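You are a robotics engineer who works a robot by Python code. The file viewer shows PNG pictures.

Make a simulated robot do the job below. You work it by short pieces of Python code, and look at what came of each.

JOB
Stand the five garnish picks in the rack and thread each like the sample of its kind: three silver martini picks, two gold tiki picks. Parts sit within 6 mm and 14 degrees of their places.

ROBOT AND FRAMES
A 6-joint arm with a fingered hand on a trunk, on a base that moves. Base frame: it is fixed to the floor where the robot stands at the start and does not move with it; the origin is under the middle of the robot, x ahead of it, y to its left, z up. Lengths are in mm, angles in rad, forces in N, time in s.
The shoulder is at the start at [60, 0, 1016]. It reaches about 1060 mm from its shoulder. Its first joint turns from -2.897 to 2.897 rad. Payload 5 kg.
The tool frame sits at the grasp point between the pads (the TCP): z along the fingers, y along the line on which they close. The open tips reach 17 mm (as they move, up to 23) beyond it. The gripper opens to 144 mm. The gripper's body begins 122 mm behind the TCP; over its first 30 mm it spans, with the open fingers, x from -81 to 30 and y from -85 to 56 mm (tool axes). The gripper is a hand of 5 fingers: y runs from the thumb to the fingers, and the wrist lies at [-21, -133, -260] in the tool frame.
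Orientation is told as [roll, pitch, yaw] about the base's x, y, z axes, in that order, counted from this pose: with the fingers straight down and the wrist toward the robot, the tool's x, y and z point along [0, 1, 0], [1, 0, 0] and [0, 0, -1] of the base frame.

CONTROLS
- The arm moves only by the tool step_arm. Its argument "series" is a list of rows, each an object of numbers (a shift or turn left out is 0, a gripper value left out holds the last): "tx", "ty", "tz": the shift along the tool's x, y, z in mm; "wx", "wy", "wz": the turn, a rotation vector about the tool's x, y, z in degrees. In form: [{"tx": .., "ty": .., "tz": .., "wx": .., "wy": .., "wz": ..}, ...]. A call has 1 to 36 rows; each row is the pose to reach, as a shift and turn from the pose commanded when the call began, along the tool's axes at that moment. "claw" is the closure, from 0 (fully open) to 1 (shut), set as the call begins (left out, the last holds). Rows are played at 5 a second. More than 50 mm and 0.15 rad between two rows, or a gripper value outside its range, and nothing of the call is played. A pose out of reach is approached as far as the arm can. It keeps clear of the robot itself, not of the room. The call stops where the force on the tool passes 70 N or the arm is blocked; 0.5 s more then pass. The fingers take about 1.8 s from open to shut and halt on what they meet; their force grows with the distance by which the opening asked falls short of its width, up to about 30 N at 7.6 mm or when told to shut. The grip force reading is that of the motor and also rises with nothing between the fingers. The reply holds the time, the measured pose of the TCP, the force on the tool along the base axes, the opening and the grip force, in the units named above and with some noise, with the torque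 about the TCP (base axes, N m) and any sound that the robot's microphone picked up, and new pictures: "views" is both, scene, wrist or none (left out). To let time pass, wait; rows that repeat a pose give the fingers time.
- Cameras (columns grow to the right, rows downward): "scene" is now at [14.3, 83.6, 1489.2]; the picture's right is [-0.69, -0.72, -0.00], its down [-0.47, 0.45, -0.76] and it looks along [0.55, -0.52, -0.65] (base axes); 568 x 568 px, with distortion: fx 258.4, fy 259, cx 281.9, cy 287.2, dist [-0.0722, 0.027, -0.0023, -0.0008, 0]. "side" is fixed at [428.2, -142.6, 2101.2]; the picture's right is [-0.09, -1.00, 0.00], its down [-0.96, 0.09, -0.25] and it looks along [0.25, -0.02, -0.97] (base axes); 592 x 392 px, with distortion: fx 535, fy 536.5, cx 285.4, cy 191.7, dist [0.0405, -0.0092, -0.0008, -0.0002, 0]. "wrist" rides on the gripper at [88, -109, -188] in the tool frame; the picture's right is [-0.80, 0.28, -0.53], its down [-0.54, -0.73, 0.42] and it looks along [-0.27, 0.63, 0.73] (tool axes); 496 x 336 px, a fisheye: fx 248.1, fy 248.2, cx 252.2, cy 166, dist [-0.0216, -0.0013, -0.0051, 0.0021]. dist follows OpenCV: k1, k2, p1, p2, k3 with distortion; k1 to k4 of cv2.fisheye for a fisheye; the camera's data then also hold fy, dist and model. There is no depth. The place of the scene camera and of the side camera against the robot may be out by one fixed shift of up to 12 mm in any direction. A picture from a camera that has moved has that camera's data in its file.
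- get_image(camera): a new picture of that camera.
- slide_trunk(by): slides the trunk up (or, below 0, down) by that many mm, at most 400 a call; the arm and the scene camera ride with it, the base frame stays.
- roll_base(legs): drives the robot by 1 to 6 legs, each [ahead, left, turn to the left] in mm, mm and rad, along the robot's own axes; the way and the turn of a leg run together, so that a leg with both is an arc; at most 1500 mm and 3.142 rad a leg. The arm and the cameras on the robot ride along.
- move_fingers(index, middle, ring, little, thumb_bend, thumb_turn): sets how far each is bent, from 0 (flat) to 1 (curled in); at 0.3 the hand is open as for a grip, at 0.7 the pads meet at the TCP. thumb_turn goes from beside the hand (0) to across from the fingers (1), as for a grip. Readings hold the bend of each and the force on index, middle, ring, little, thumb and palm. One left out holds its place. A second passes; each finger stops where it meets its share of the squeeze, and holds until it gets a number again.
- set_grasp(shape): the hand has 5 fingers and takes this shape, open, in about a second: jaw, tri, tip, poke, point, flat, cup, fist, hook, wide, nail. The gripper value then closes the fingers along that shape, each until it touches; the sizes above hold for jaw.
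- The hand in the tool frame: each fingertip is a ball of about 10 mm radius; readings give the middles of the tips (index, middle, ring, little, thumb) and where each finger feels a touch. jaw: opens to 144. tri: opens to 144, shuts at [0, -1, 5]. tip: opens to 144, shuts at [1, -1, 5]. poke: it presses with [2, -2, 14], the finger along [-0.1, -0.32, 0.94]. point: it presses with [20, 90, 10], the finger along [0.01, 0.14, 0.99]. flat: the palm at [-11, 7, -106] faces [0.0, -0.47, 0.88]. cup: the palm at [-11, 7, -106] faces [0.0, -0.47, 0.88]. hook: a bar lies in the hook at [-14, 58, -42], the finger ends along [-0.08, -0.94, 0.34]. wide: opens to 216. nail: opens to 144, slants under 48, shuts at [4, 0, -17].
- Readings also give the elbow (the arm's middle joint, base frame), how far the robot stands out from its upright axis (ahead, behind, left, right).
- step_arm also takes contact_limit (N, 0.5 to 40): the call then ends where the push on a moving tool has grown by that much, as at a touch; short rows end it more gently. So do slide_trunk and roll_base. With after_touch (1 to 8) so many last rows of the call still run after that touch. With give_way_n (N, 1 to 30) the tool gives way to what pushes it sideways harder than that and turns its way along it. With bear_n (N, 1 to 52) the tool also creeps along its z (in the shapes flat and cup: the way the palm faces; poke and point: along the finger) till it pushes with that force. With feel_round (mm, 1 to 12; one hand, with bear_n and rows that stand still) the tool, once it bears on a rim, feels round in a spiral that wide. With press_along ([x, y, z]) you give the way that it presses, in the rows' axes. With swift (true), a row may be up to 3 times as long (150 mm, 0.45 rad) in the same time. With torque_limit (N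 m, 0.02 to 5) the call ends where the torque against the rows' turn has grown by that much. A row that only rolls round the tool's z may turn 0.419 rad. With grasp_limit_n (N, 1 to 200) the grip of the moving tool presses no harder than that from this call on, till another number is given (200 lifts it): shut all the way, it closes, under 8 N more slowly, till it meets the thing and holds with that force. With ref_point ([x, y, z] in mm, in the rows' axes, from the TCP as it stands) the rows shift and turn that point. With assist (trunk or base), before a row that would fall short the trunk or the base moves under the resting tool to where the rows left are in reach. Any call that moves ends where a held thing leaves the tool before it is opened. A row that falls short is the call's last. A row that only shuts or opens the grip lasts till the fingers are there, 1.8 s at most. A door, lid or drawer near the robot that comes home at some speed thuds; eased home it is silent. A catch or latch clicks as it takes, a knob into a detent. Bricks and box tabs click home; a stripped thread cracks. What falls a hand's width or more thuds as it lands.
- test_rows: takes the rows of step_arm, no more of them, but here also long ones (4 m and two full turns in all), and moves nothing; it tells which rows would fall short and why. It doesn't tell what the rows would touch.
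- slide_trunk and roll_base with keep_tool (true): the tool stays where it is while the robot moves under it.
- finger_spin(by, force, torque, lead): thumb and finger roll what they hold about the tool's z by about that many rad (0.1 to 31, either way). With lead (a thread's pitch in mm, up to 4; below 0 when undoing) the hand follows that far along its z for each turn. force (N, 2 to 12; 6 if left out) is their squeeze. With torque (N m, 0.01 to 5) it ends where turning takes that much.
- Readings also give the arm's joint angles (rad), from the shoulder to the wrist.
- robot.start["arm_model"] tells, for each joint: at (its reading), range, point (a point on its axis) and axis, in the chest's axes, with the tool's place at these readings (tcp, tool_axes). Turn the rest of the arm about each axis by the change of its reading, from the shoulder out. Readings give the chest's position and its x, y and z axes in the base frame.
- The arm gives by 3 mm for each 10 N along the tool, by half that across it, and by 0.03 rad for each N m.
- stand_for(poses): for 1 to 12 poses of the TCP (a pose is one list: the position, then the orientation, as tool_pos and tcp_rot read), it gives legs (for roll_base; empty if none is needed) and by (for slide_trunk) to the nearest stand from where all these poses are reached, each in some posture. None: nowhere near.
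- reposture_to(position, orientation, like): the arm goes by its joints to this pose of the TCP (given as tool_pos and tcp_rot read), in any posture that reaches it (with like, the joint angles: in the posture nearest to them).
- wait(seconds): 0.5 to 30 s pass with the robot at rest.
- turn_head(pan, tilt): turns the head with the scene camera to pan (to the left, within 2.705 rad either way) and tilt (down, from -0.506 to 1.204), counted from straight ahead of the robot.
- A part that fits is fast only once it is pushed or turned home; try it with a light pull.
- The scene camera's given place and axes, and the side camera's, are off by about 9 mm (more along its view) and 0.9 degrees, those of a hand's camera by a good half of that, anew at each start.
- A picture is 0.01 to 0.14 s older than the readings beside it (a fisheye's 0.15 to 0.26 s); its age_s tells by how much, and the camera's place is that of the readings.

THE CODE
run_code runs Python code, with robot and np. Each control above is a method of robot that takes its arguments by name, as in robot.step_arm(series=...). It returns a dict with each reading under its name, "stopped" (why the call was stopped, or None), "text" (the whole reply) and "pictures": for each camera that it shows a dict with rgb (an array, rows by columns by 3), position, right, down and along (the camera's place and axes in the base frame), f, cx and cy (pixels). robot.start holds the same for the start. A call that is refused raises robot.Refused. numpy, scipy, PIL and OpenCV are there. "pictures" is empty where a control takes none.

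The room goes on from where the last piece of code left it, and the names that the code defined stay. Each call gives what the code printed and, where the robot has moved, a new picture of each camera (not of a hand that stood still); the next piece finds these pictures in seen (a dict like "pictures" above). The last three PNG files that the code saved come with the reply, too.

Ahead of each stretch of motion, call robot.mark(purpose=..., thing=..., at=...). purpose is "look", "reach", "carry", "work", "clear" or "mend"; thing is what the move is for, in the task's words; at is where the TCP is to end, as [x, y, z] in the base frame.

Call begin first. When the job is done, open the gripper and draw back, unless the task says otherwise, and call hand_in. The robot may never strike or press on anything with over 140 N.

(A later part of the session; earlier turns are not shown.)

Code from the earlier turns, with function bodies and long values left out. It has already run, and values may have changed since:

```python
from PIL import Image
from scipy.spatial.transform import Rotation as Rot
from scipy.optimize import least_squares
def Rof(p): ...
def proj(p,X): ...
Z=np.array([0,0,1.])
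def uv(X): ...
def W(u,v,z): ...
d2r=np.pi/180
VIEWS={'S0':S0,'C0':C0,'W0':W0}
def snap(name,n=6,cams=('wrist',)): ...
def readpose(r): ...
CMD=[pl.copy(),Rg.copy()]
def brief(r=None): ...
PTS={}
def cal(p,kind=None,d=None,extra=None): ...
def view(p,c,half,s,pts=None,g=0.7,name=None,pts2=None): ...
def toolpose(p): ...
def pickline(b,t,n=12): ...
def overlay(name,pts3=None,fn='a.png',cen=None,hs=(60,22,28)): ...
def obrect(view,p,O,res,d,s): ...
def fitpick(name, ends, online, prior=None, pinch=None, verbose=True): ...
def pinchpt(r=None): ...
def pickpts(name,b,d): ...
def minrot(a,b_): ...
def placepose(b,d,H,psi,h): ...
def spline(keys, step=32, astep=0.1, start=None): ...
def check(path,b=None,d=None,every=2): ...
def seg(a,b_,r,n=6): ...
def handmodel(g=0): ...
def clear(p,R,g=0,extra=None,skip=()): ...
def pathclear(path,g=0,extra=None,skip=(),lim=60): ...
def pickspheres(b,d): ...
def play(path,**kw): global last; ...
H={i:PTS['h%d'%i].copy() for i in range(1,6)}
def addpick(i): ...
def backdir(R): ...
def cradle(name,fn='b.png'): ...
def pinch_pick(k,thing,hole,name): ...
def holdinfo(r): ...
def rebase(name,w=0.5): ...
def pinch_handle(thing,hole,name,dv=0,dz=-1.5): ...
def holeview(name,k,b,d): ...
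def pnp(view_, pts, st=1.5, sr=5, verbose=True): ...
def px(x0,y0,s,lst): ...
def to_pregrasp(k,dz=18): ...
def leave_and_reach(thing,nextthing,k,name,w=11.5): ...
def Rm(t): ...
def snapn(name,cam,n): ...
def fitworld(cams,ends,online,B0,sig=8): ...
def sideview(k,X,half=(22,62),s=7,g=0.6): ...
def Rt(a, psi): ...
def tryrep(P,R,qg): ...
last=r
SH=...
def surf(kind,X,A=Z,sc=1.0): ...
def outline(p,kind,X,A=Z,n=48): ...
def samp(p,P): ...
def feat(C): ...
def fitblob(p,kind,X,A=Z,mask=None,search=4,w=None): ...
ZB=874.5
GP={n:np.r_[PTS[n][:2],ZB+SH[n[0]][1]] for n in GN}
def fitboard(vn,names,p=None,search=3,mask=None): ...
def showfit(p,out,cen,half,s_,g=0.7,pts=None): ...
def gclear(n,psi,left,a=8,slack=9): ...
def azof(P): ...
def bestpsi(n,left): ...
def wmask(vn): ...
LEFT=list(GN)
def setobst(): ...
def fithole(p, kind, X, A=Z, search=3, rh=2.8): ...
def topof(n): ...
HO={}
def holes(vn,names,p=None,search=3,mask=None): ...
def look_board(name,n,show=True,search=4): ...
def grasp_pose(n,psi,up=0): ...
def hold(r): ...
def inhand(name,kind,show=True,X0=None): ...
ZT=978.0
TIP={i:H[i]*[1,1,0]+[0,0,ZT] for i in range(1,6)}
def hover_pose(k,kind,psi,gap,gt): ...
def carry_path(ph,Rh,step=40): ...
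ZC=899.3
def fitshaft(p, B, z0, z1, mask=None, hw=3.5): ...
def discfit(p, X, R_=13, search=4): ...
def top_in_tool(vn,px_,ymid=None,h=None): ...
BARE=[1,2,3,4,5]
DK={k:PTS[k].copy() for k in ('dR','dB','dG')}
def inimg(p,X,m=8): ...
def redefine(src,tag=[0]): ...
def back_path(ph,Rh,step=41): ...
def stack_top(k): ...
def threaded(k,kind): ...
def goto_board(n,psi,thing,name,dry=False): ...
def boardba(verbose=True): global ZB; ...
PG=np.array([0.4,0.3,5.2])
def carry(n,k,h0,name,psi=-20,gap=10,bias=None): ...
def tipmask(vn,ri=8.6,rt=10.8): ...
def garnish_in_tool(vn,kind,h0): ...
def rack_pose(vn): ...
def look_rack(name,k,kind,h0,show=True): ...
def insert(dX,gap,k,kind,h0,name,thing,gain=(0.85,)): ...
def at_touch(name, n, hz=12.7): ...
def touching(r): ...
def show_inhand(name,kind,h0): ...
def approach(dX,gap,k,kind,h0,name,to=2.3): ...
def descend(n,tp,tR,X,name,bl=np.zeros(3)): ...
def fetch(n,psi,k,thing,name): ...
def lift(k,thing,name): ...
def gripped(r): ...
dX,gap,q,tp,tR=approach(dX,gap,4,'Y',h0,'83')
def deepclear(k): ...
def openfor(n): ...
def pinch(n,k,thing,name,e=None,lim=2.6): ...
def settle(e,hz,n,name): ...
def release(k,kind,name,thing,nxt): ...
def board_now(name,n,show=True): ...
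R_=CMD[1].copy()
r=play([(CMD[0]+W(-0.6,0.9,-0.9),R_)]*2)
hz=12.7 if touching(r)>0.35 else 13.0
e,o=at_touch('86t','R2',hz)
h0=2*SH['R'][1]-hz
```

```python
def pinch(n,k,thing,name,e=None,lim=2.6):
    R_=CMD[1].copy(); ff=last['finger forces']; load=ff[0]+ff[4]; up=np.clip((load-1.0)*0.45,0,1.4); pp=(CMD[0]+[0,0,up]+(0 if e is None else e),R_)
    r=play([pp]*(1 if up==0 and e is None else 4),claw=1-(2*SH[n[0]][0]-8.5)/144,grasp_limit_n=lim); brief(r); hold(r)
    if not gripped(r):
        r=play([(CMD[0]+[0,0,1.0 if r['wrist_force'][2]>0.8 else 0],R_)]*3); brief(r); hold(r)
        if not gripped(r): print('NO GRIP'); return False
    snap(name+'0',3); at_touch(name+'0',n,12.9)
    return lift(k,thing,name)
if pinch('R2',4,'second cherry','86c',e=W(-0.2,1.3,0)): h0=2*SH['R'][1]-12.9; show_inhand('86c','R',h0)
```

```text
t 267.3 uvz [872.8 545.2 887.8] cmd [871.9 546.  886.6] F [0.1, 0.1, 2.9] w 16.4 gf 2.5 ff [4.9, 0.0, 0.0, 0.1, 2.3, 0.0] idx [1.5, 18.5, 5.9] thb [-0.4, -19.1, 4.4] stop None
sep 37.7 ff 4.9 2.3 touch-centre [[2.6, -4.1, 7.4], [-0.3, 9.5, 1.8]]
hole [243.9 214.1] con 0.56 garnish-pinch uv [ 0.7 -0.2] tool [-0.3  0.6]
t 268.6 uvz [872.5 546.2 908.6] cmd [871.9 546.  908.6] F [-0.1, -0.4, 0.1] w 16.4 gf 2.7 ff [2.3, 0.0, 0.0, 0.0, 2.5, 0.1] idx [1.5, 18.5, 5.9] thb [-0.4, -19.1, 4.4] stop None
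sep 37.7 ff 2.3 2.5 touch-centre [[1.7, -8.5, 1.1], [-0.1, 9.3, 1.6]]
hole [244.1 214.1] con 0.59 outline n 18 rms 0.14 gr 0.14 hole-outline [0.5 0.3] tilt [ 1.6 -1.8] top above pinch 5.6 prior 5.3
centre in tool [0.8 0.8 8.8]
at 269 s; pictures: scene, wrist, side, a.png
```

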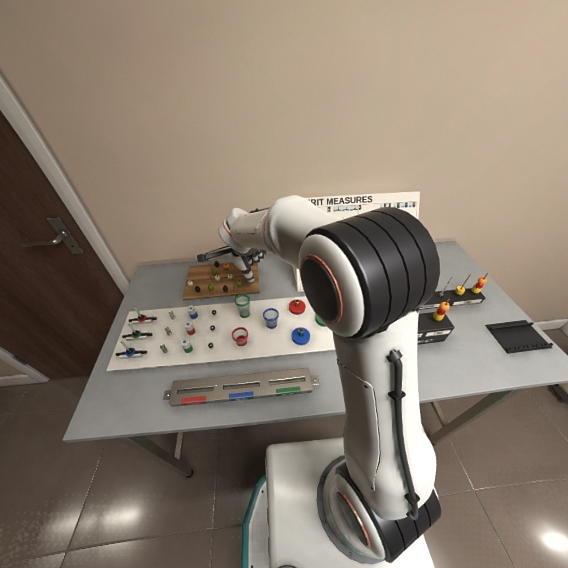

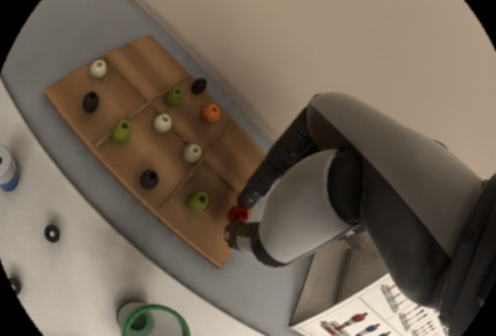

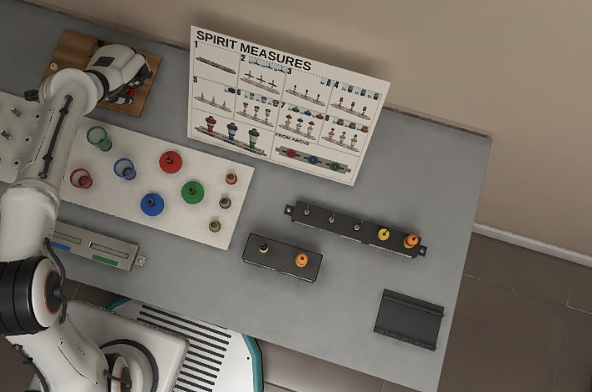

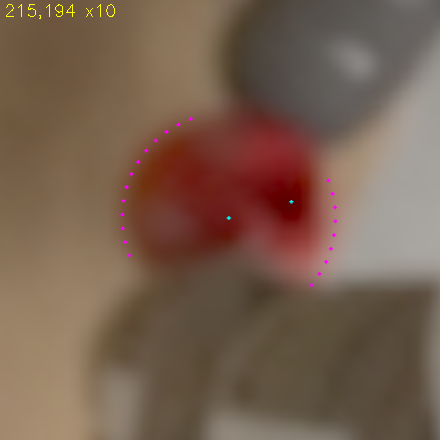

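```python
RB=W(1.0,1.4,-1.0); BL=W(0.7,1.3,0)
def carry(n,k,h0,name,src,psi=-20,gap=10):
    kind=n[0]; gt=garnish_in_tool('W'+src,kind,h0)[0]
    ph,Rh=hover_pose(k,kind,psi,gap,gt); ph=ph+RB; path=carry_path(ph,Rh,41)
    if n in LEFT: LEFT.remove(n)
    setobst(); check(path); cl=pathclear(path,11,(gt[None],np.array([12.])),lim=16)
    assert len(path)<=36 and min(v[0] for kk,v in cl.items() if kk!='pick%d'%k)>6
    r=play(path); brief(r); hold(r)
    snap(name,6); return look_rack(name,k,kind,h0)
def deliver(n,k,h0,name,src,thing,nxt,auto=True):
    global dX,gap
    dX,gap,q,tp,tR=carry(n,k,h0,name+'a',src)
    if not gripped(last): print('LOST?'); return
    dX,gap,q,tp,tR=approach(dX,gap,k,n[0],h0,name+'b')
    if not auto or np.linalg.norm(dX)>1.7 or deepclear(k)<8: print('CHECK FIRST'); return
    im=np.array(Image.open('a.png'))[:,:,:3]
    if insert(dX,gap,k,n[0],h0,name+'c',thing,gain=(0.7,)): release(k,n[0],name+'d',thing,nxt)
    Image.fromarray(np.hstack([im,np.array(Image.open('a.png'))[:,:,:3]])).save('a.png')
deliver('R2',4,h0,'87','86c','second cherry','O2')
```

```text
hole [244.1 214.1] con 0.59 outline n 18 rms 0.14 gr 0.14 hole-outline [0.5 0.3] tilt [ 1.6 -1.8] top above pinch 5.6 prior 5.3
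rows 21 ik worst 0.0 margin [2.03 1.31 0.54 2.2  2.09 2.09]
clearance {'pick4': (2, 20)}
t 274.2 uvz [ 729.7 -124.6 1005.4] cmd [ 730.5 -125.8 1005. ] F [-0.3, -0.3, -0.1] w 16.4 gf 3.0 ff [2.1, 0.1, 0.1, 0.1, 2.2, 0.0] idx [1.5, 18.5, 5.9] thb [-0.4, -19.1, 4.4] stop None
sep 37.7 ff 2.1 2.2 touch-centre [[1.1, -9.1, 1.3], [-0.6, 9.2, 1.5]]
hole [243.9 213.8] con 0.64 outline n 22 rms 0.1 gr -0.22 hole-outline [0.4 0.7] tilt [-1.3 -1.7] top above pinch 6.4 prior 5.3
res {1: [-0.1, 0.0], 2: [-0.3, 0.1], 3: [0.2, -0.2], 'dR': [0.3, 0.1], 'dB': [-0.1, -0.0], 'dG': [-0.1, -0.0]} | tcp-cmd pnp [-2.6 -1.3  0.4] cam [-1.2  2.1 -0.8] enc [-0.8  1.2  0.4]
shaft n 8 lat [-0.1 -0. ] | lower hole - tip [-0.9  0.7] along -1.0 gap 9.7 | centre - tip [-1.1  0.4]
t 275.1 uvz [ 729.8 -126.9  997.8] cmd [ 730.7 -127.7  997.5] F [0.2, -0.3, -0.6] w 16.4 gf 2.5 ff [2.0, 0.1, 0.0, 0.0, 2.2, 0.0] idx [1.5, 18.5, 5.9] thb [-0.4, -19.1, 4.4] stop None
hole [243.9 213.7] con 0.64 outline n 24 rms 0.12 gr -0.22 hole-outline [0.3 0.6] tilt [-1.2 -1.3] top above pinch 6.5 prior 5.3
res {1: [-0.0, 0.0], 2: [-0.4, -0.0], 3: [0.3, -0.2], 'dR': [0.3, 0.1], 'dB': [-0.2, -0.0], 'dG': [-0.1, 0.1]} | tcp-cmd pnp [-1.9 -1.3  1.2] cam [-0.2  1.8 -0.1] enc [-0.9  0.8  0.3]
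shaft n 7 lat [-0.3 -0.1] | lower hole - tip [ 0.2 -1. ] along 1.0 gap 3.1 | centre - tip [ 0.  -1.2]
drift beyond command [0.9 0.2]
clear at depth {'pick3': 28, 'pick5': 19, 'stack5': 34, 'rack': 37}
t 278.2 uvz [ 728.4 -127.4  947.9] cmd [ 730.5 -127.   947.5] F [0.0, 0.0, -0.8] w 16.4 gf 2.2 ff [2.1, 0.1, 0.1, 0.0, 2.3, 0.0] idx [1.5, 18.5, 5.9] thb [-0.4, -19.1, 4.4] stop None
sep 37.7 ff 2.1 2.3 touch-centre [[0.0, -8.8, 0.8], [-0.7, 9.0, 1.8]]
descent 50.0 tcp-cmd pnp [-2.5 -0.8  0.6] ok True
t 279.6 uvz [ 728.4 -127.5  948.2] cmd [ 730.5 -127.   947.5] F [0.6, -0.9, 0.1] w 27.0 gf 0.0 ff [0.0, 0.0, 0.0, 0.0, 0.0, 0.1] idx [0.4, 24.9, 6.2] thb [-0.2, -24.8, 3.5] stop None
at 280 s; pictures: scene, wrist, side, a.png
```

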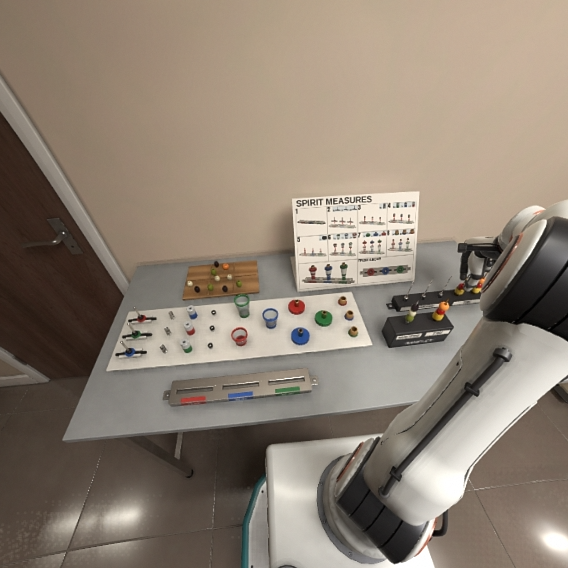

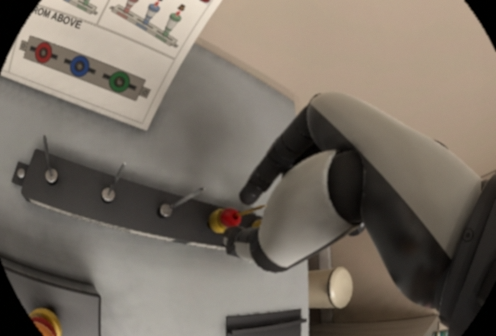

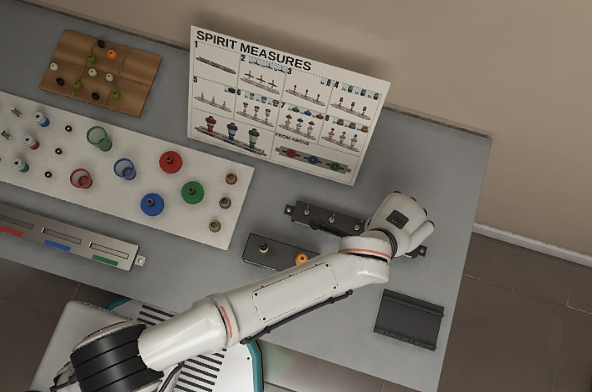

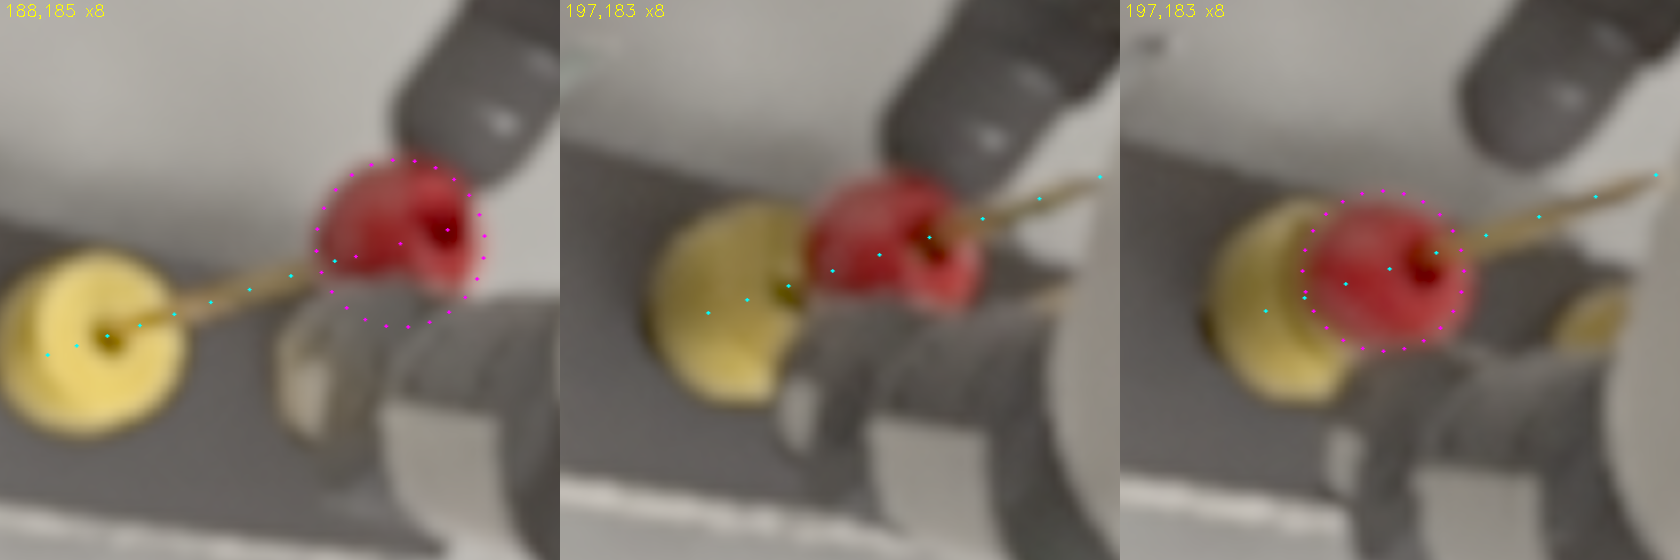

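```python
def back_path(ph,Rh,step=41):
    p0,R0=CMD[0].copy(),CMD[1].copy(); Y=uv(p0)[0]; Ye=uv(ph)[0]; Ri=lambda t:R0@Rot.from_rotvec(t*Rot.from_matrix(R0.T@Rh).as_rotvec()).as_matrix()
    keys=[(W(Y[0],Y[1],1004),R0),(W(Y[0]+6,Y[1]+70,1030),Ri(0.04)),(W(795,400,1025),Ri(0.6)),(W(Ye[0]-0.13*(Ye[0]-790),Ye[1]-0.11*(Ye[1]-400),975),Ri(0.97)),(ph+[0,0,22],Rh),(ph,Rh)]
    return spline(keys,step=step,astep=0.11)
def goto_board(n,psi,thing,name):
    ph,Rh=grasp_pose(n,psi,30); az=azof(GP[n])*d2r; ph=ph+W(-1.5+1.8*np.sin(az),-1.8*np.cos(az),0); path=back_path(ph,Rh); check(path); cl=pathclear(path[1:],15,lim=16)
    assert len(path)<=36 and min(v[0] for k,v in cl.items() if not k.startswith(('pick','stack')))>10
    robot.mark(purpose='reach',thing=thing,at=[float(x) for x in grasp_pose(n,psi)[0]])
    r=play(path,claw=openfor(n),grasp_limit_n=200); brief(r)
    snap(name,5); return look_board(name,n)
ZTOUCH=887.0
def fetch(n,psi,k,thing,name):
    global e,hz
    q,tp,tR,X=goto_board(n,psi,thing,name+'a')
    e,hz,o=descend(n,tp,tR,X,name+'b'); kind=n[0]
    if o['con']<0.3 or np.linalg.norm(e)>3.2 or touching(last)>6: print('CHECK FIRST'); return None
    ec=None
    if np.linalg.norm(e)>2.2:
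        e,hz,o=settle(e,hz,n,name+'s')
        if np.linalg.norm(e)>2.2: print('CHECK FIRST'); return None
    if np.linalg.norm(e)>1.2: ec=e*0.6
    if hz>13 and kind in 'RWKO': ec=(np.zeros(3) if ec is None else ec)-[0,0,0.8]
    h0=2*SH[kind][1]-12.9
    if not pinch(n,k,thing,name+'c',e=ec): return None
    show_inhand(name+'c',kind,h0); return h0
h0=fetch('O2',-5,4,'second orange ball','88')
```

```text
rows 25 ik worst 0.0 margin [2.03 1.3  0.54 1.99 1.77 2.06]
clearance {'pick4': (12, 0)}
t 285.8 uvz [957.7 634.  918.8] cmd [959.2 634.  918.8] F [-0.7, -0.3, -0.3] w 27.7 gf 0.1 ff [0.0, 0.0, 0.0, 0.0, 0.1, 0.0] idx [0.4, 24.9, 6.2] thb [-0.2, -24.8, 3.5] stop None
n 9 res rms 0.29 target [-0.1, 0.5] | tcp-cmd: pnp [ 0.3 -0.1  1.6] cam [-1.1  0.4 -0.5] enc [-1.6 -0.1 -0. ] | in tool [ 7.  -0.1 38.4]
t 287.5 uvz [958.9 635.5 887.6] cmd [959.1 635.8 887. ] F [-0.5, -0.1, 1.6] w 29.9 gf 0.0 ff [0.1, 0.1, 0.0, 0.0, 2.5, 0.1] idx [-0.1, 23.9, 4.5] thb [-0.2, -24.8, 3.5] stop None
touch [None, None, None, None, [4.8, -29.3, 16.9]]
hole [244.4 215.1] con 0.68 garnish-pinch uv [-1.5  0.5] tool [ 0.3 -1.5]
lat cmd [-0.1  1.7]
t 288.7 uvz [958.2 636.8 887.4] cmd [958.2 636.1 887.7] F [0.1, -0.2, 1.0] w 20.0 gf 2.7 ff [1.5, 0.0, 0.0, 0.1, 2.9, 0.0] idx [1.3, 20.2, 5.3] thb [-0.4, -20.8, 4.5] stop None
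sep 41.0 ff 1.5 2.9 touch-centre [[-1.0, -9.2, 1.7], [3.5, 2.6, 8.3]]
hole [245.4 213.6] con 0.68 garnish-pinch uv [ 0.5 -0.2] tool [-0.2  0.6]
t 289.9 uvz [958.4 636.1 909.9] cmd [958.2 636.1 909.7] F [0.0, -0.6, 1.1] w 20.7 gf 2.8 ff [2.1, 0.0, 0.0, 0.0, 2.1, 0.0] idx [0.9, 19.3, 4.9] thb [0.2, -19.5, 4.3] stop None
sep 38.8 ff 2.1 2.1 touch-centre [[-1.4, -7.9, 2.3], [1.5, 8.7, 2.1]]
hole [245.1 213.9] con 0.77 outline n 15 rms 0.13 gr -0.0 hole-outline [-0.6  1. ] tilt [-2.8  1.1] top above pinch 7.2 prior 7.7
centre in tool [0.7 0.7 7.4]
at 290 s; pictures: scene, wrist, side, a.png
```

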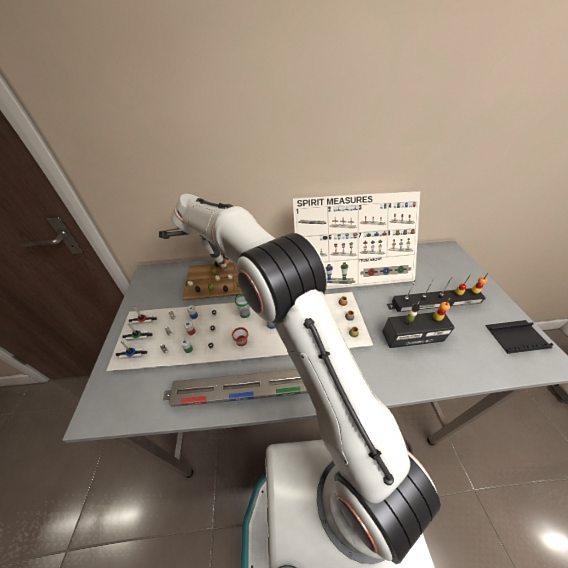

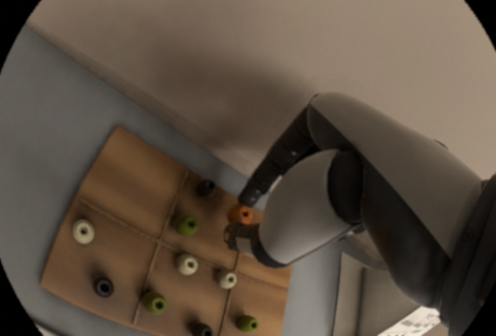

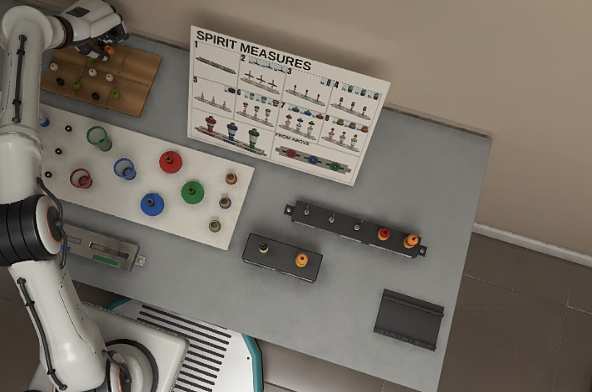

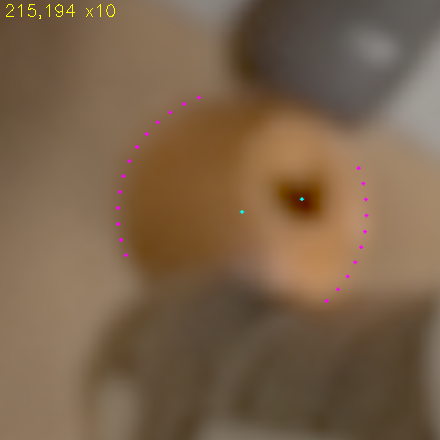

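```python
deliver('O2',4,h0,'89','88c','second orange ball','G3')
```

```text
hole [245.1 213.9] con 0.77 outline n 15 rms 0.13 gr -0.0 hole-outline [-0.6  1. ] tilt [-2.8  1.1] top above pinch 7.2 prior 7.7
rows 23 ik worst 0.0 margin [2.03 1.3  0.54 1.99 1.8  2.08]
clearance {'pick4': (3, 22)}
t 295.8 uvz [ 729.3 -125.6 1004.5] cmd [ 730.5 -125.9 1004.7] F [-1.6, 0.2, 0.8] w 21.2 gf 1.9 ff [1.9, 0.0, 0.0, 0.0, 1.8, 0.0] idx [0.9, 19.3, 4.9] thb [0.2, -19.5, 4.3] stop None
sep 38.8 ff 1.9 1.8 touch-centre [[-1.1, -8.4, 1.9], [0.7, 8.6, 1.1]]
hole [245.1 213.8] con 0.66 outline n 23 rms 0.06 gr -0.36 hole-outline [-0.5  1.2] tilt [-3.1  1.4] top above pinch 7.4 prior 7.7
res {1: [0.0, 0.1], 2: [-0.3, -0.0], 3: [0.2, -0.2], 'dR': [0.3, 0.1], 'dB': [-0.2, 0.0], 'dG': [-0.2, 0.0]} | tcp-cmd pnp [-2.  -1.6 -0.4] cam [ 0.9  1.  -1.5] enc [-1.2  0.3 -0.2]
shaft n 0 lat [0. 0.] | lower hole - tip [-0.3 -0.4] along 0.2 gap 8.7 | centre - tip [-0.9 -0.1]
t 296.8 uvz [ 728.6 -126.5  997.8] cmd [ 730.1 -126.8  998.3] F [0.3, 0.3, 1.2] w 21.2 gf 2.4 ff [1.9, 0.1, 0.0, 0.0, 1.9, 0.1] idx [0.9, 19.3, 4.9] thb [0.2, -19.5, 4.3] stop None
hole [245.1 213.9] con 0.66 outline n 23 rms 0.06 gr -0.33 hole-outline [-0.5  1.2] tilt [-3.   1.1] top above pinch 7.3 prior 7.7
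res {1: [-0.1, 0.0], 2: [-0.3, -0.0], 3: [0.3, -0.2], 'dR': [0.3, 0.1], 'dB': [-0.1, 0.0], 'dG': [-0.2, 0.0]} | tcp-cmd pnp [-1.9 -1.5  0. ] cam [ 0.4  1.6 -0.7] enc [-1.5  0.3 -0.5]
shaft n 0 lat [0. 0.] | lower hole - tip [-0.7 -1.1] along 0.7 gap 2.7 | centre - tip [-1.2 -0.9]
drift beyond command [-0.   0.2]
clear at depth {'pick3': 28, 'pick5': 19, 'stack5': 35, 'rack': 37}
t 299.3 uvz [ 730.8 -126.3  959.2] cmd [ 730.6 -126.   958.4] F [0.2, 0.0, -0.1] w 21.2 gf 3.2 ff [1.8, 0.0, 0.0, 0.1, 1.9, 0.0] idx [0.9, 19.3, 4.9] thb [0.2, -19.5, 4.3] stop None
sep 38.8 ff 1.8 1.9 touch-centre [[-1.2, -8.6, 2.2], [0.3, 9.2, 1.6]]
descent 39.9 tcp-cmd pnp [-1.9 -1.1  4. ] ok True
t 300.6 uvz [ 730.6 -126.1  959.4] cmd [ 730.6 -126.   958.4] F [0.1, 0.0, 0.0] w 27.8 gf 0.0 ff [0.1, 0.1, 0.0, 0.0, 0.0, 0.0] idx [0.5, 24.2, 4.7] thb [0.0, -24.0, 4.1] stop None
at 301 s; pictures: scene, wrist, side, a.png
```

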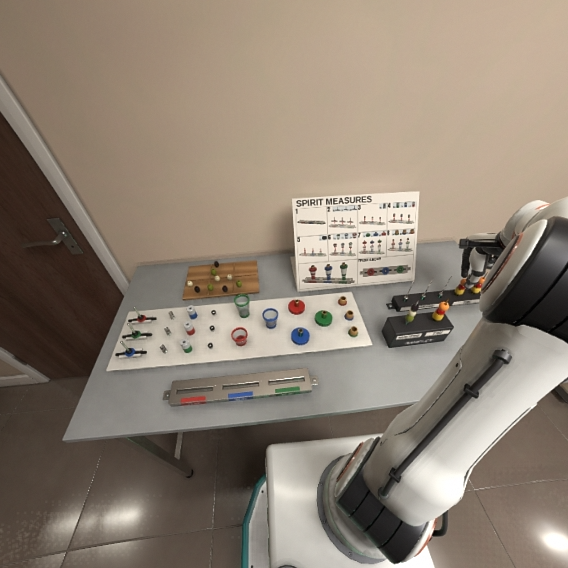

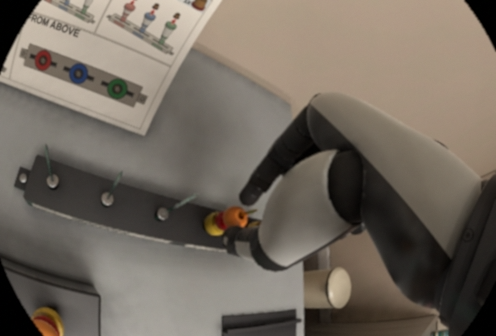

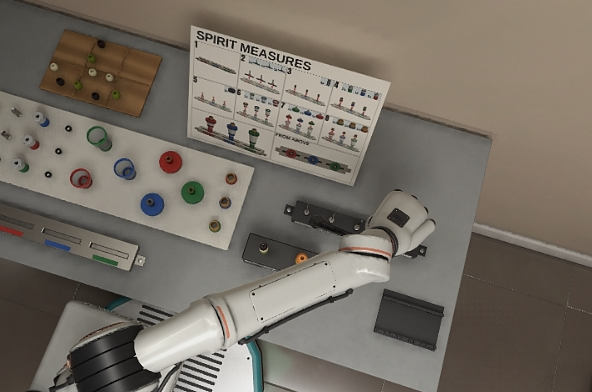

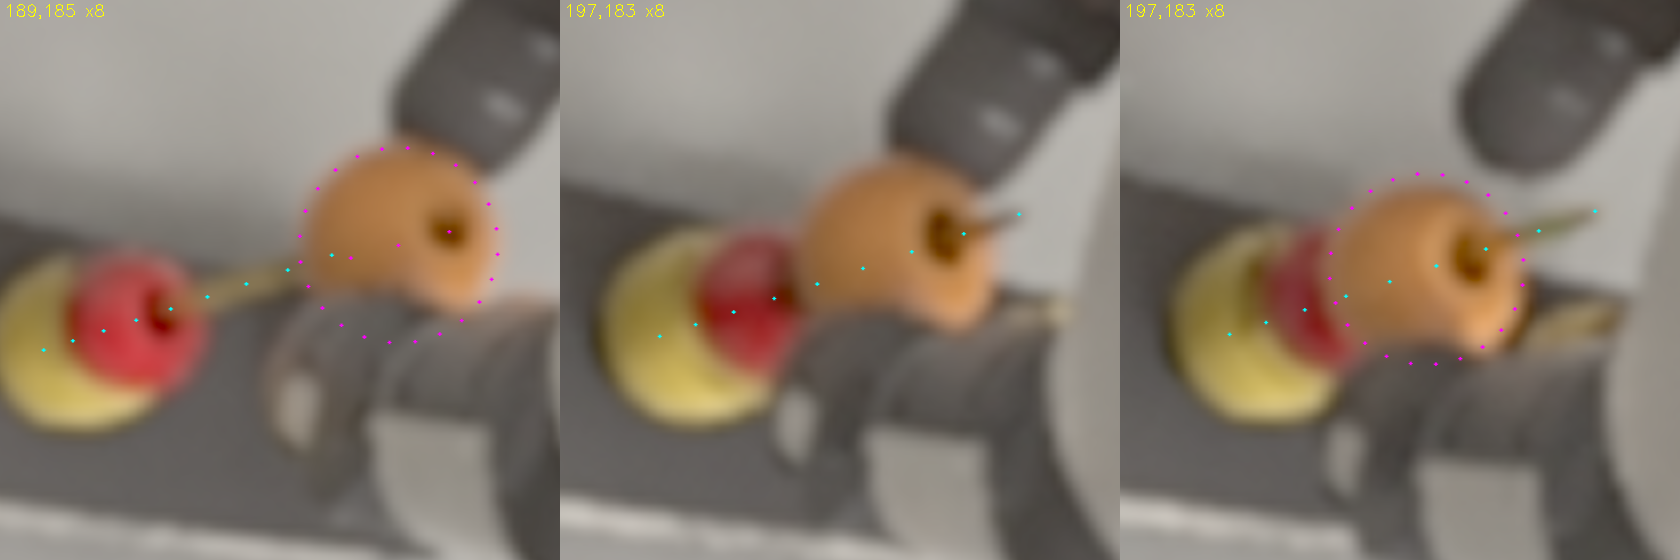

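```python
BL=W(0.5,0.7,0)
def fetch(n,psi,k,thing,name):
    global e,hz
    kind=n[0]; q,tp,tR,X=goto_board(n,psi,thing,name+'a'); az=azof(GP[n])*d2r
    e,hz,o=descend(n,tp,tR,X,name+'b',bl=W(np.cos(az),np.sin(az),0)*0.9)
    if o['con']<0.3 or np.linalg.norm(e)>3.2 or touching(last)>6: print('CHECK FIRST'); return None
    ec=None; bad=lambda e:np.linalg.norm(e)>2.2 or (kind in 'GK' and abs((CMD[1].T@e)[1])>1.3)
    if bad(e):
        e,hz,o=settle(e,hz,n,name+'s')
        if bad(e): print('CHECK FIRST'); return None
    if np.linalg.norm(e)>1.2: ec=e*0.6
    if hz>13 and kind in 'RWKO': ec=(np.zeros(3) if ec is None else ec)-[0,0,0.8]
    h0=2*SH[kind][1]-(12.9 if hz<13 or kind!='G' else 13.4)
    if not pinch(n,k,thing,name+'c',e=ec): return None
    show_inhand(name+'c',kind,h0); return h0
h0=fetch('G3',5,3,'first green olive','90')
```

```text
rows 23 ik worst 0.0 margin [2.04 1.32 0.55 2.05 2.01 2.07]
clearance {'pick4': (15, 0)}
t 306.3 uvz [861.6 580.7 919.7] cmd [861.6 581.2 919.3] F [-0.2, -0.4, 0.4] w 27.5 gf 0.0 ff [0.1, 0.0, 0.0, 0.0, 0.0, 0.0] idx [0.5, 24.2, 4.7] thb [0.0, -24.0, 4.1] stop None
n 9 res rms 0.29 target [-0.1, 0.3] | tcp-cmd: pnp [ 1.7  0.8 -0.2] cam [-0.2  0.8  0.2] enc [ 0.  -0.5  0.4] | in tool [ 5.7 -1.1 35.5]
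t 307.8 uvz [860.8 581.6 888. ] cmd [859.4 581.7 887. ] F [-0.3, -0.2, 1.5] w 27.7 gf 0.0 ff [0.4, 0.0, 0.1, 0.0, 1.1, 0.1] idx [0.5, 24.2, 4.7] thb [0.0, -24.0, 4.1] stop None
touch [None, None, None, None, [4.5, -29.3, 18.1]]
hole [246.7 211.6] con 0.73 garnish-pinch uv [0.7 1.5] tool [1.5 0.8]
lat cmd [-2.2  0.5]
t 309.0 uvz [861.1 582.1 888.6] cmd [859.8 582.6 887.2] F [-0.4, -0.9, 0.8] w 16.1 gf 2.6 ff [3.8, 0.0, 0.0, 0.0, 3.0, 0.0] idx [-0.2, 17.2, 6.2] thb [-0.1, -17.2, 4.2] stop None
sep 34.5 ff 3.8 3.0 touch-centre [[4.3, -3.7, 3.6], [1.1, 8.4, 0.1]]
hole [247.6 212.1] con 0.68 garnish-pinch uv [1.  0.4] tool [0.3 1.1]
t 310.2 uvz [860.1 581.6 910.4] cmd [859.8 582.6 909.2] F [-1.0, 0.6, 0.7] w 15.9 gf 2.1 ff [2.6, 0.1, 0.0, 0.0, 2.9, 0.0] idx [-0.2, 17.2, 6.2] thb [-0.1, -17.2, 4.2] stop None
sep 34.5 ff 2.6 2.9 touch-centre [[3.8, -6.8, 0.3], [0.3, 8.5, 2.0]]
hole [247.6 211.9] con 0.72 outline n 15 rms 0.1 gr -0.37 hole-outline [0.4 0.8] tilt [-0.6 -1.9] top above pinch 12.4 prior 11.3
centre in tool [1.5 1.4 5.3]
at 310 s; pictures: scene, wrist, side, a.png
```

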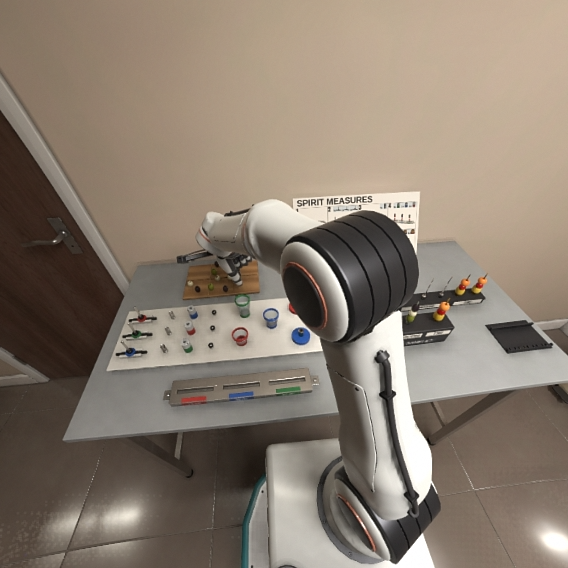

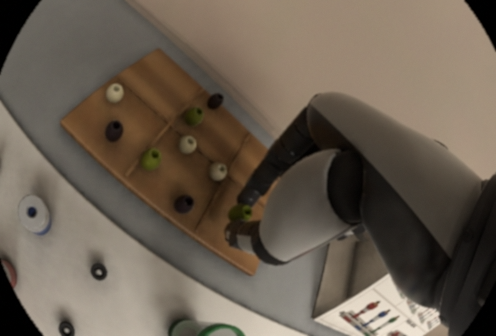

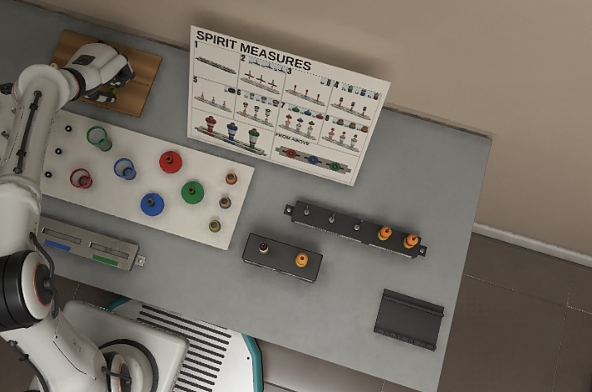

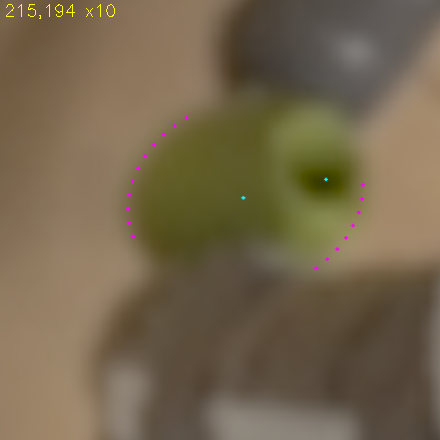

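```python
deliver('G3',3,h0,'91','90c','first green olive','W3',auto=False)
```

```text
hole [247.6 211.9] con 0.72 outline n 15 rms 0.1 gr -0.37 hole-outline [0.4 0.8] tilt [-0.6 -1.9] top above pinch 12.4 prior 11.3
rows 20 ik worst 0.0 margin [2.11 1.32 0.55 2.05 2.02 2.2 ]
clearance {'pick3': (5, 19)}
t 315.2 uvz [ 730.6  -66.7 1004.9] cmd [ 728.3  -67.1 1004.6] F [-0.1, 0.3, -0.1] w 16.7 gf 2.6 ff [2.4, 0.1, 0.0, 0.0, 2.5, 0.1] idx [0.6, 17.4, 5.4] thb [-0.1, -17.2, 4.2] stop None
sep 34.6 ff 2.4 2.5 touch-centre [[3.0, -7.3, 0.4], [1.8, 8.2, 1.4]]
hole [246.7 210.9] con 0.73 outline n 20 rms 0.06 gr -0.47 hole-outline [0.1 0.5] tilt [-0.5 -0.4] top above pinch 12.3 prior 11.3
res {1: [0.0, -0.1], 2: [-0.0, 0.1], 3: [0.1, -0.0], 'dR': [0.2, 0.0], 'dB': [-0.2, -0.0], 'dG': [-0.3, -0.0]} | tcp-cmd pnp [ 0.4 -3.   1.2] cam [2.1 0.4 0.7] enc [2.3 0.4 0.3]
shaft n 17 lat [-0. -0.] | lower hole - tip [ 2.  -0.5] along 1.4 gap 10.5 | centre - tip [ 1.9 -0.6]
t 316.1 uvz [726.1 -67.2 996.1] cmd [725.9 -67.3 996.4] F [0.1, -0.5, -0.4] w 16.7 gf 2.8 ff [2.3, 0.1, 0.0, 0.0, 2.5, 0.1] idx [0.6, 17.4, 5.4] thb [-0.1, -17.2, 4.2] stop None
hole [246.6 210.8] con 0.75 outline n 20 rms 0.06 gr -0.43 hole-outline [0.2 0.4] tilt [-0.3 -0.6] top above pinch 12.3 prior 11.3
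res {1: [0.1, 0.0], 2: [-0.1, -0.0], 3: [0.2, -0.1], 'dR': [0.3, 0.1], 'dB': [-0.2, -0.0], 'dG': [-0.3, 0.1]} | tcp-cmd pnp [ 0.2 -1.4  2.2] cam [ 0.9 -0.6 -0.2] enc [ 0.3  0.1 -0.3]
shaft n 15 lat [-0.1 -0. ] | lower hole - tip [-0.5  1.2] along -1.3 gap 3.3 | centre - tip [-0.6  1.1]
drift beyond command [-0.2  1.9]
CHECK FIRST
at 316 s; pictures: scene, wrist, side, a.png
```

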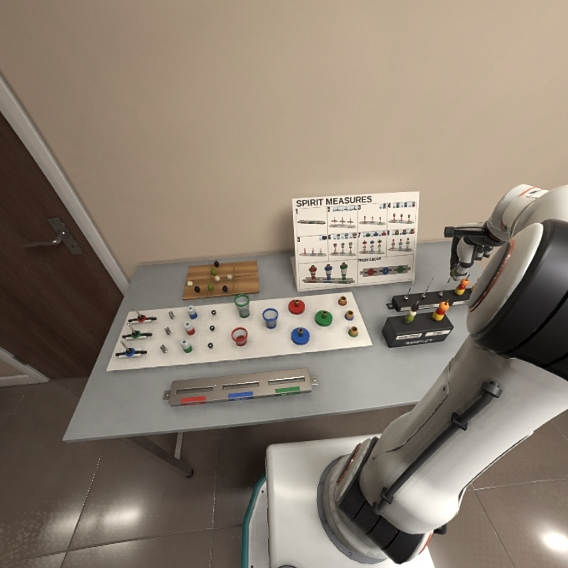

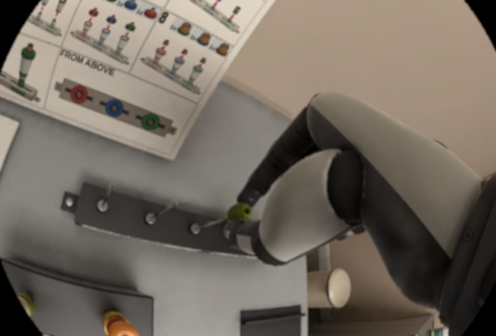

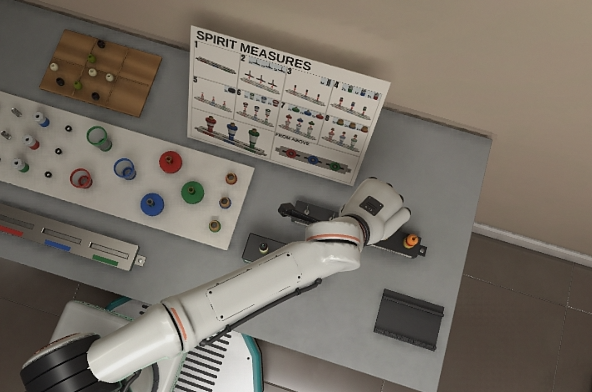

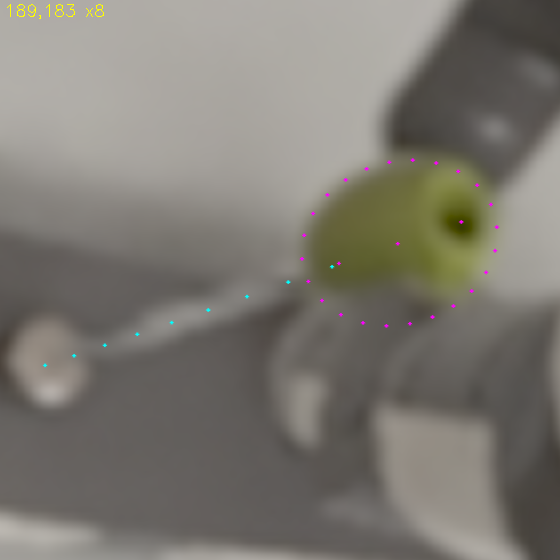

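```python
assert deepclear(3)>8
if insert(dX,gap,3,'G',h0,'91c','first green olive',gain=(0.75,)): release(3,'G','91d','first green olive','W3')
```

```text
clear at depth {'pick4': 17, 'pick2': 31, 'stack4': 33, 'rack': 37}
t 319.2 uvz [724.3 -68.7 946.1] cmd [726.3 -68.2 946.2] F [0.3, 1.6, 0.7] w 16.7 gf 2.5 ff [2.5, 0.0, 0.1, 0.0, 2.5, 0.1] idx [0.6, 17.4, 5.4] thb [-0.1, -17.2, 4.2] stop None
sep 34.6 ff 2.5 2.5 touch-centre [[3.1, -8.1, 0.7], [1.2, 7.6, 1.9]]
descent 50.2 tcp-cmd pnp [-0.7 -0.2  1.1] ok True
t 320.7 uvz [724.3 -68.9 945.8] cmd [726.3 -68.2 946.2] F [0.1, 0.1, -0.5] w 26.4 gf 0.0 ff [0.0, 0.0, 0.0, 0.0, 0.1, 0.0] idx [1.2, 24.3, 6.1] thb [0.1, -24.1, 3.8] stop None
at 321 s; pictures: scene, wrist, side, a.png
```

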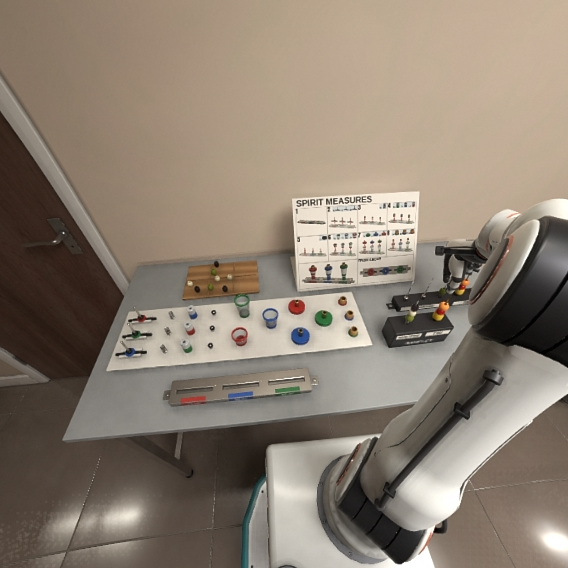

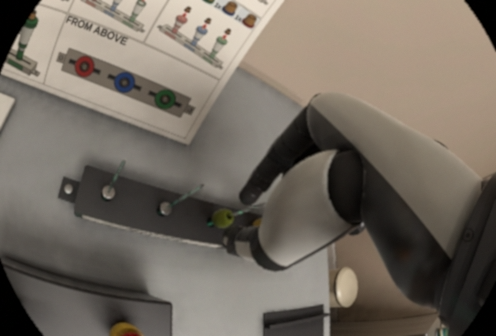

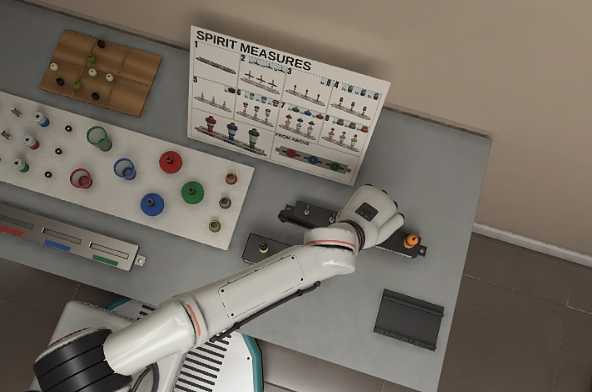

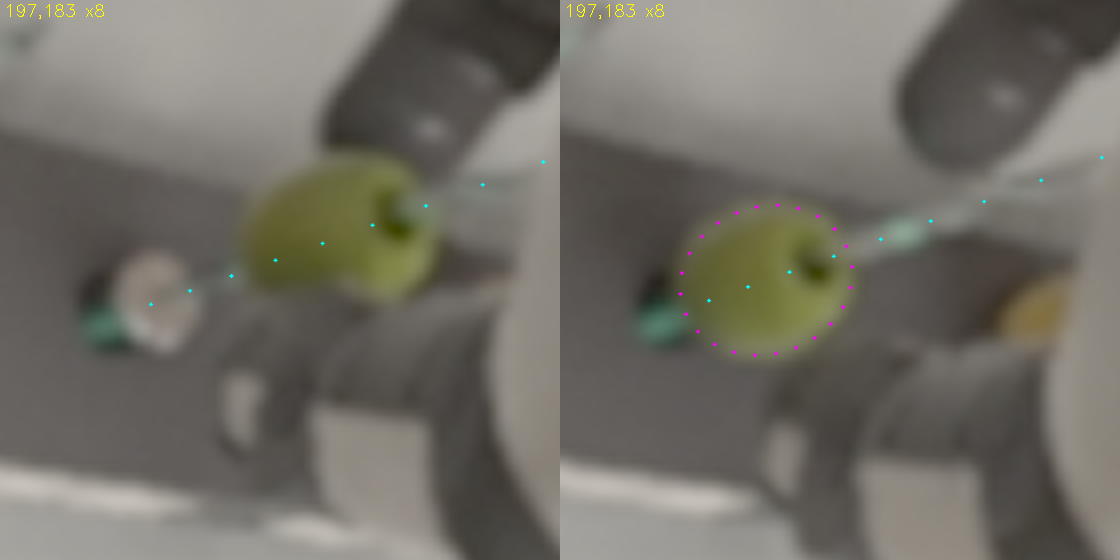

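```python
SH['S']=(4.6,0.8,None); CP={i:np.r_[H[i][:2],ZC] for i in range(1,6)}; CP['s']=PTS['sL']+[0,0,1.0]
def rack_obs(vn,bare,q=None):
    p=cal(VIEWS[vn]); mk=wmask(vn); q=p
    for it in range(2):
        pts=[]; nm=[]
        for i in list(bare)+['s']:
            X=CP[i]
            if inimg(q,X) and mk(proj(q,X)).all():
                o=fitblob(q,'S' if i=='s' else 'C',X,search=4 if it==0 else 0.5,w=1.8,mask=mk)
                if o['rms']<0.35 and abs(o['gr'])<0.9: pts.append((X,*o['uv'],0.45 if i=='s' else 0.3)); nm.append(i)
        for d_,X in DK.items():
            if inimg(q,X,12) and mk(proj(q,X)+12*np.array([[1,0],[0,1],[0,0]])).all(): pts.append((X,*discfit(q,X),0.25)); nm.append(d_)
        q,tp,tR=pnp(vn,pts,st=2.0,sr=4,verbose=False)
    return q,tp,tR,dict(zip(nm,pts))
RO={}
for vn,bare in (('W59',[1,2,3,4,5]),('W61',[1,2,3,4,5]),('W78',[1,2,3,4]),('W80',[1,2,3,4]),('W82',[1,2,3,4]),('W83',[1,2,3,4]),('W85',[1,2,3]),('W89a',[1,2,3]),('W89d',[1,2,3]),('W91a',[1,2,3]),('W91b',[1,2,3]),('W91d',[1,2])):
    RO[vn]=rack_obs(vn,bare)[3]
CP0={k:v.copy() for k,v in CP.items()}; DK0={k:v.copy() for k,v in DK.items()}
def rackba():
    nm=list(CP)+list(DK); vs=list(RO); X0=np.array([CP0[k] for k in CP]+[DK0[k] for k in DK]); sg=np.array([[0.4,0.4,0.2]]*5+[[2,2,2]]*4)
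    def f(x):
        P=dict(zip(nm,X0+x[:27].reshape(9,3))); res=[(x[:27].reshape(9,3)/sg).ravel()]; m=x[-3:]
        for j,v in enumerate(vs):
            ex=x[27+6*j:33+6*j]; p=cal(VIEWS[v],extra=ex); p['position']=p['position']+m; o=RO[v]
            res.append(((proj(p,np.array([P[k] for k in o]))-np.array([o[k][1:3] for k in o]))/np.array([[o[k][3]] for k in o])*1.6).ravel()); res.append(ex/np.r_[[1.2]*3,[4]*3])
        return np.concatenate(res+[m/4])
    s_=least_squares(f,np.zeros(30+6*len(vs))); d_=s_.x[:27].reshape(9,3); print('rms',np.sqrt(np.mean(s_.fun**2)).round(2),'common shift',uv(s_.x[-3:]).round(1),{k:uv(v)[0].round(1).tolist() for k,v in zip(nm,d_)})
    for k,X in zip(nm,X0+d_): (CP if k in CP else DK)[k]=X
    return s_.x[-3:]
MSH=rackba()
def pnp2(vn,pts,st=1.5,sr=4):
    p=VIEWS[vn]; X=np.array([a[0] for a in pts]); o=np.array([a[1:] for a in pts],float)
    def cam(x): c_=cal(p,extra=x); c_['position']=c_['position']+MSH; return c_
    s_=least_squares(lambda x:np.r_[((proj(cam(x),X)-o[:,:2])/o[:,2:]).ravel(),x[:3]/st,x[3:]/sr],np.zeros(6)); q=cam(s_.x); q0=cal(p); tp,tR=toolpose(p); dR=Rof(q).T@Rof(q0)
    return q,q['position']+dR@(tp-q0['position']),dR@tR
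def rack_pose(vn):
    q,tp,tR,o=rack_obs(vn,BARE); q,tp,tR=pnp2(vn,[(a[0],a[1],a[2],a[3]*0.7) for a in o.values()])
    return q,tp,tR,{k:(np.array(a[1:3])-proj(q,a[0])[0]).round(1).tolist() for k,a in o.items()}
for i in range(1,4): TIP[i]=np.r_[CP[i][:2],ZT]; H[i]=np.r_[CP[i][:2],H[i][2]]
for vn in ('W91b','W91d'): q,tp,tR,res=rack_pose(vn); print(vn,res,uv(tp).round(1))
```

```text
rms 0.34 common shift [[-1.2 -2.6  0.6]] {1: [-0.2, -0.2, -0.0], 2: [-0.2, 0.2, 0.1], 3: [0.2, 0.0, 0.0], 4: [-0.1, 0.0, -0.0], 5: [0.2, -0.0, 0.0], 's': [-0.0, -0.7, -1.1], 'dR': [0.4, -0.1, -1.5], 'dB': [0.4, 0.5, -1.5], 'dG': [0.7, 0.4, -2.0]}
W91b {1: [0.1, 0.0], 2: [-0.0, -0.1], 's': [-0.1, 0.1], 'dR': [0.0, -0.0], 'dB': [0.0, 0.0], 'dG': [-0.0, 0.0]} [[726.3 -69.  997.6]]
W91d {1: [-0.0, -0.0], 2: [0.1, 0.1], 's': [-0.1, -0.2], 'dR': [-0.0, 0.0], 'dB': [-0.0, 0.0], 'dG': [-0.0, -0.0]} [[725.5 -69.1 945.8]]
at 321 s; pictures: none, as the robot has not moved
```

```python
h0=fetch('W3',10,3,'first onion','92')
```

```text
rows 23 ik worst 0.0 margin [2.11 1.3  0.54 2.15 2.04 2.18]
clearance {'pick3': (11, 0)}
t 326.4 uvz [901.7 617.  919.9] cmd [900.6 615.7 918.6] F [0.2, 0.2, -0.6] w 26.5 gf 0.1 ff [0.0, 0.0, 0.0, 0.1, 0.0, 0.0] idx [1.2, 24.3, 6.1] thb [0.6, -24.3, 3.7] stop None
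n 8 res rms 0.16 target [-0.2, -0.0] | tcp-cmd: pnp [ 2.2  3.  -0.1] cam [1.4 1.7 0.6] enc [1.1 1.3 1.3] | in tool [ 4.2 -1.3 38.6]
t 328.1 uvz [899.9 615.7 889.3] cmd [898.3 614.2 887. ] F [-1.4, 0.8, 5.6] w 27.3 gf 0.0 ff [0.0, 0.1, 0.0, 0.0, 5.0, 0.0] idx [1.2, 24.3, 6.1] thb [-1.1, -25.1, 5.1] stop None
touch [None, None, None, None, [-0.6, -29.4, 17.3]]
hole [239.8 212.3] con 0.56 garnish-pinch uv [-0.4  4. ] tool [3.9 0.2]
lat cmd [-2.3 -1.6]
CHECK FIRST
at 328 s; pictures: scene, wrist, side, a.png
```

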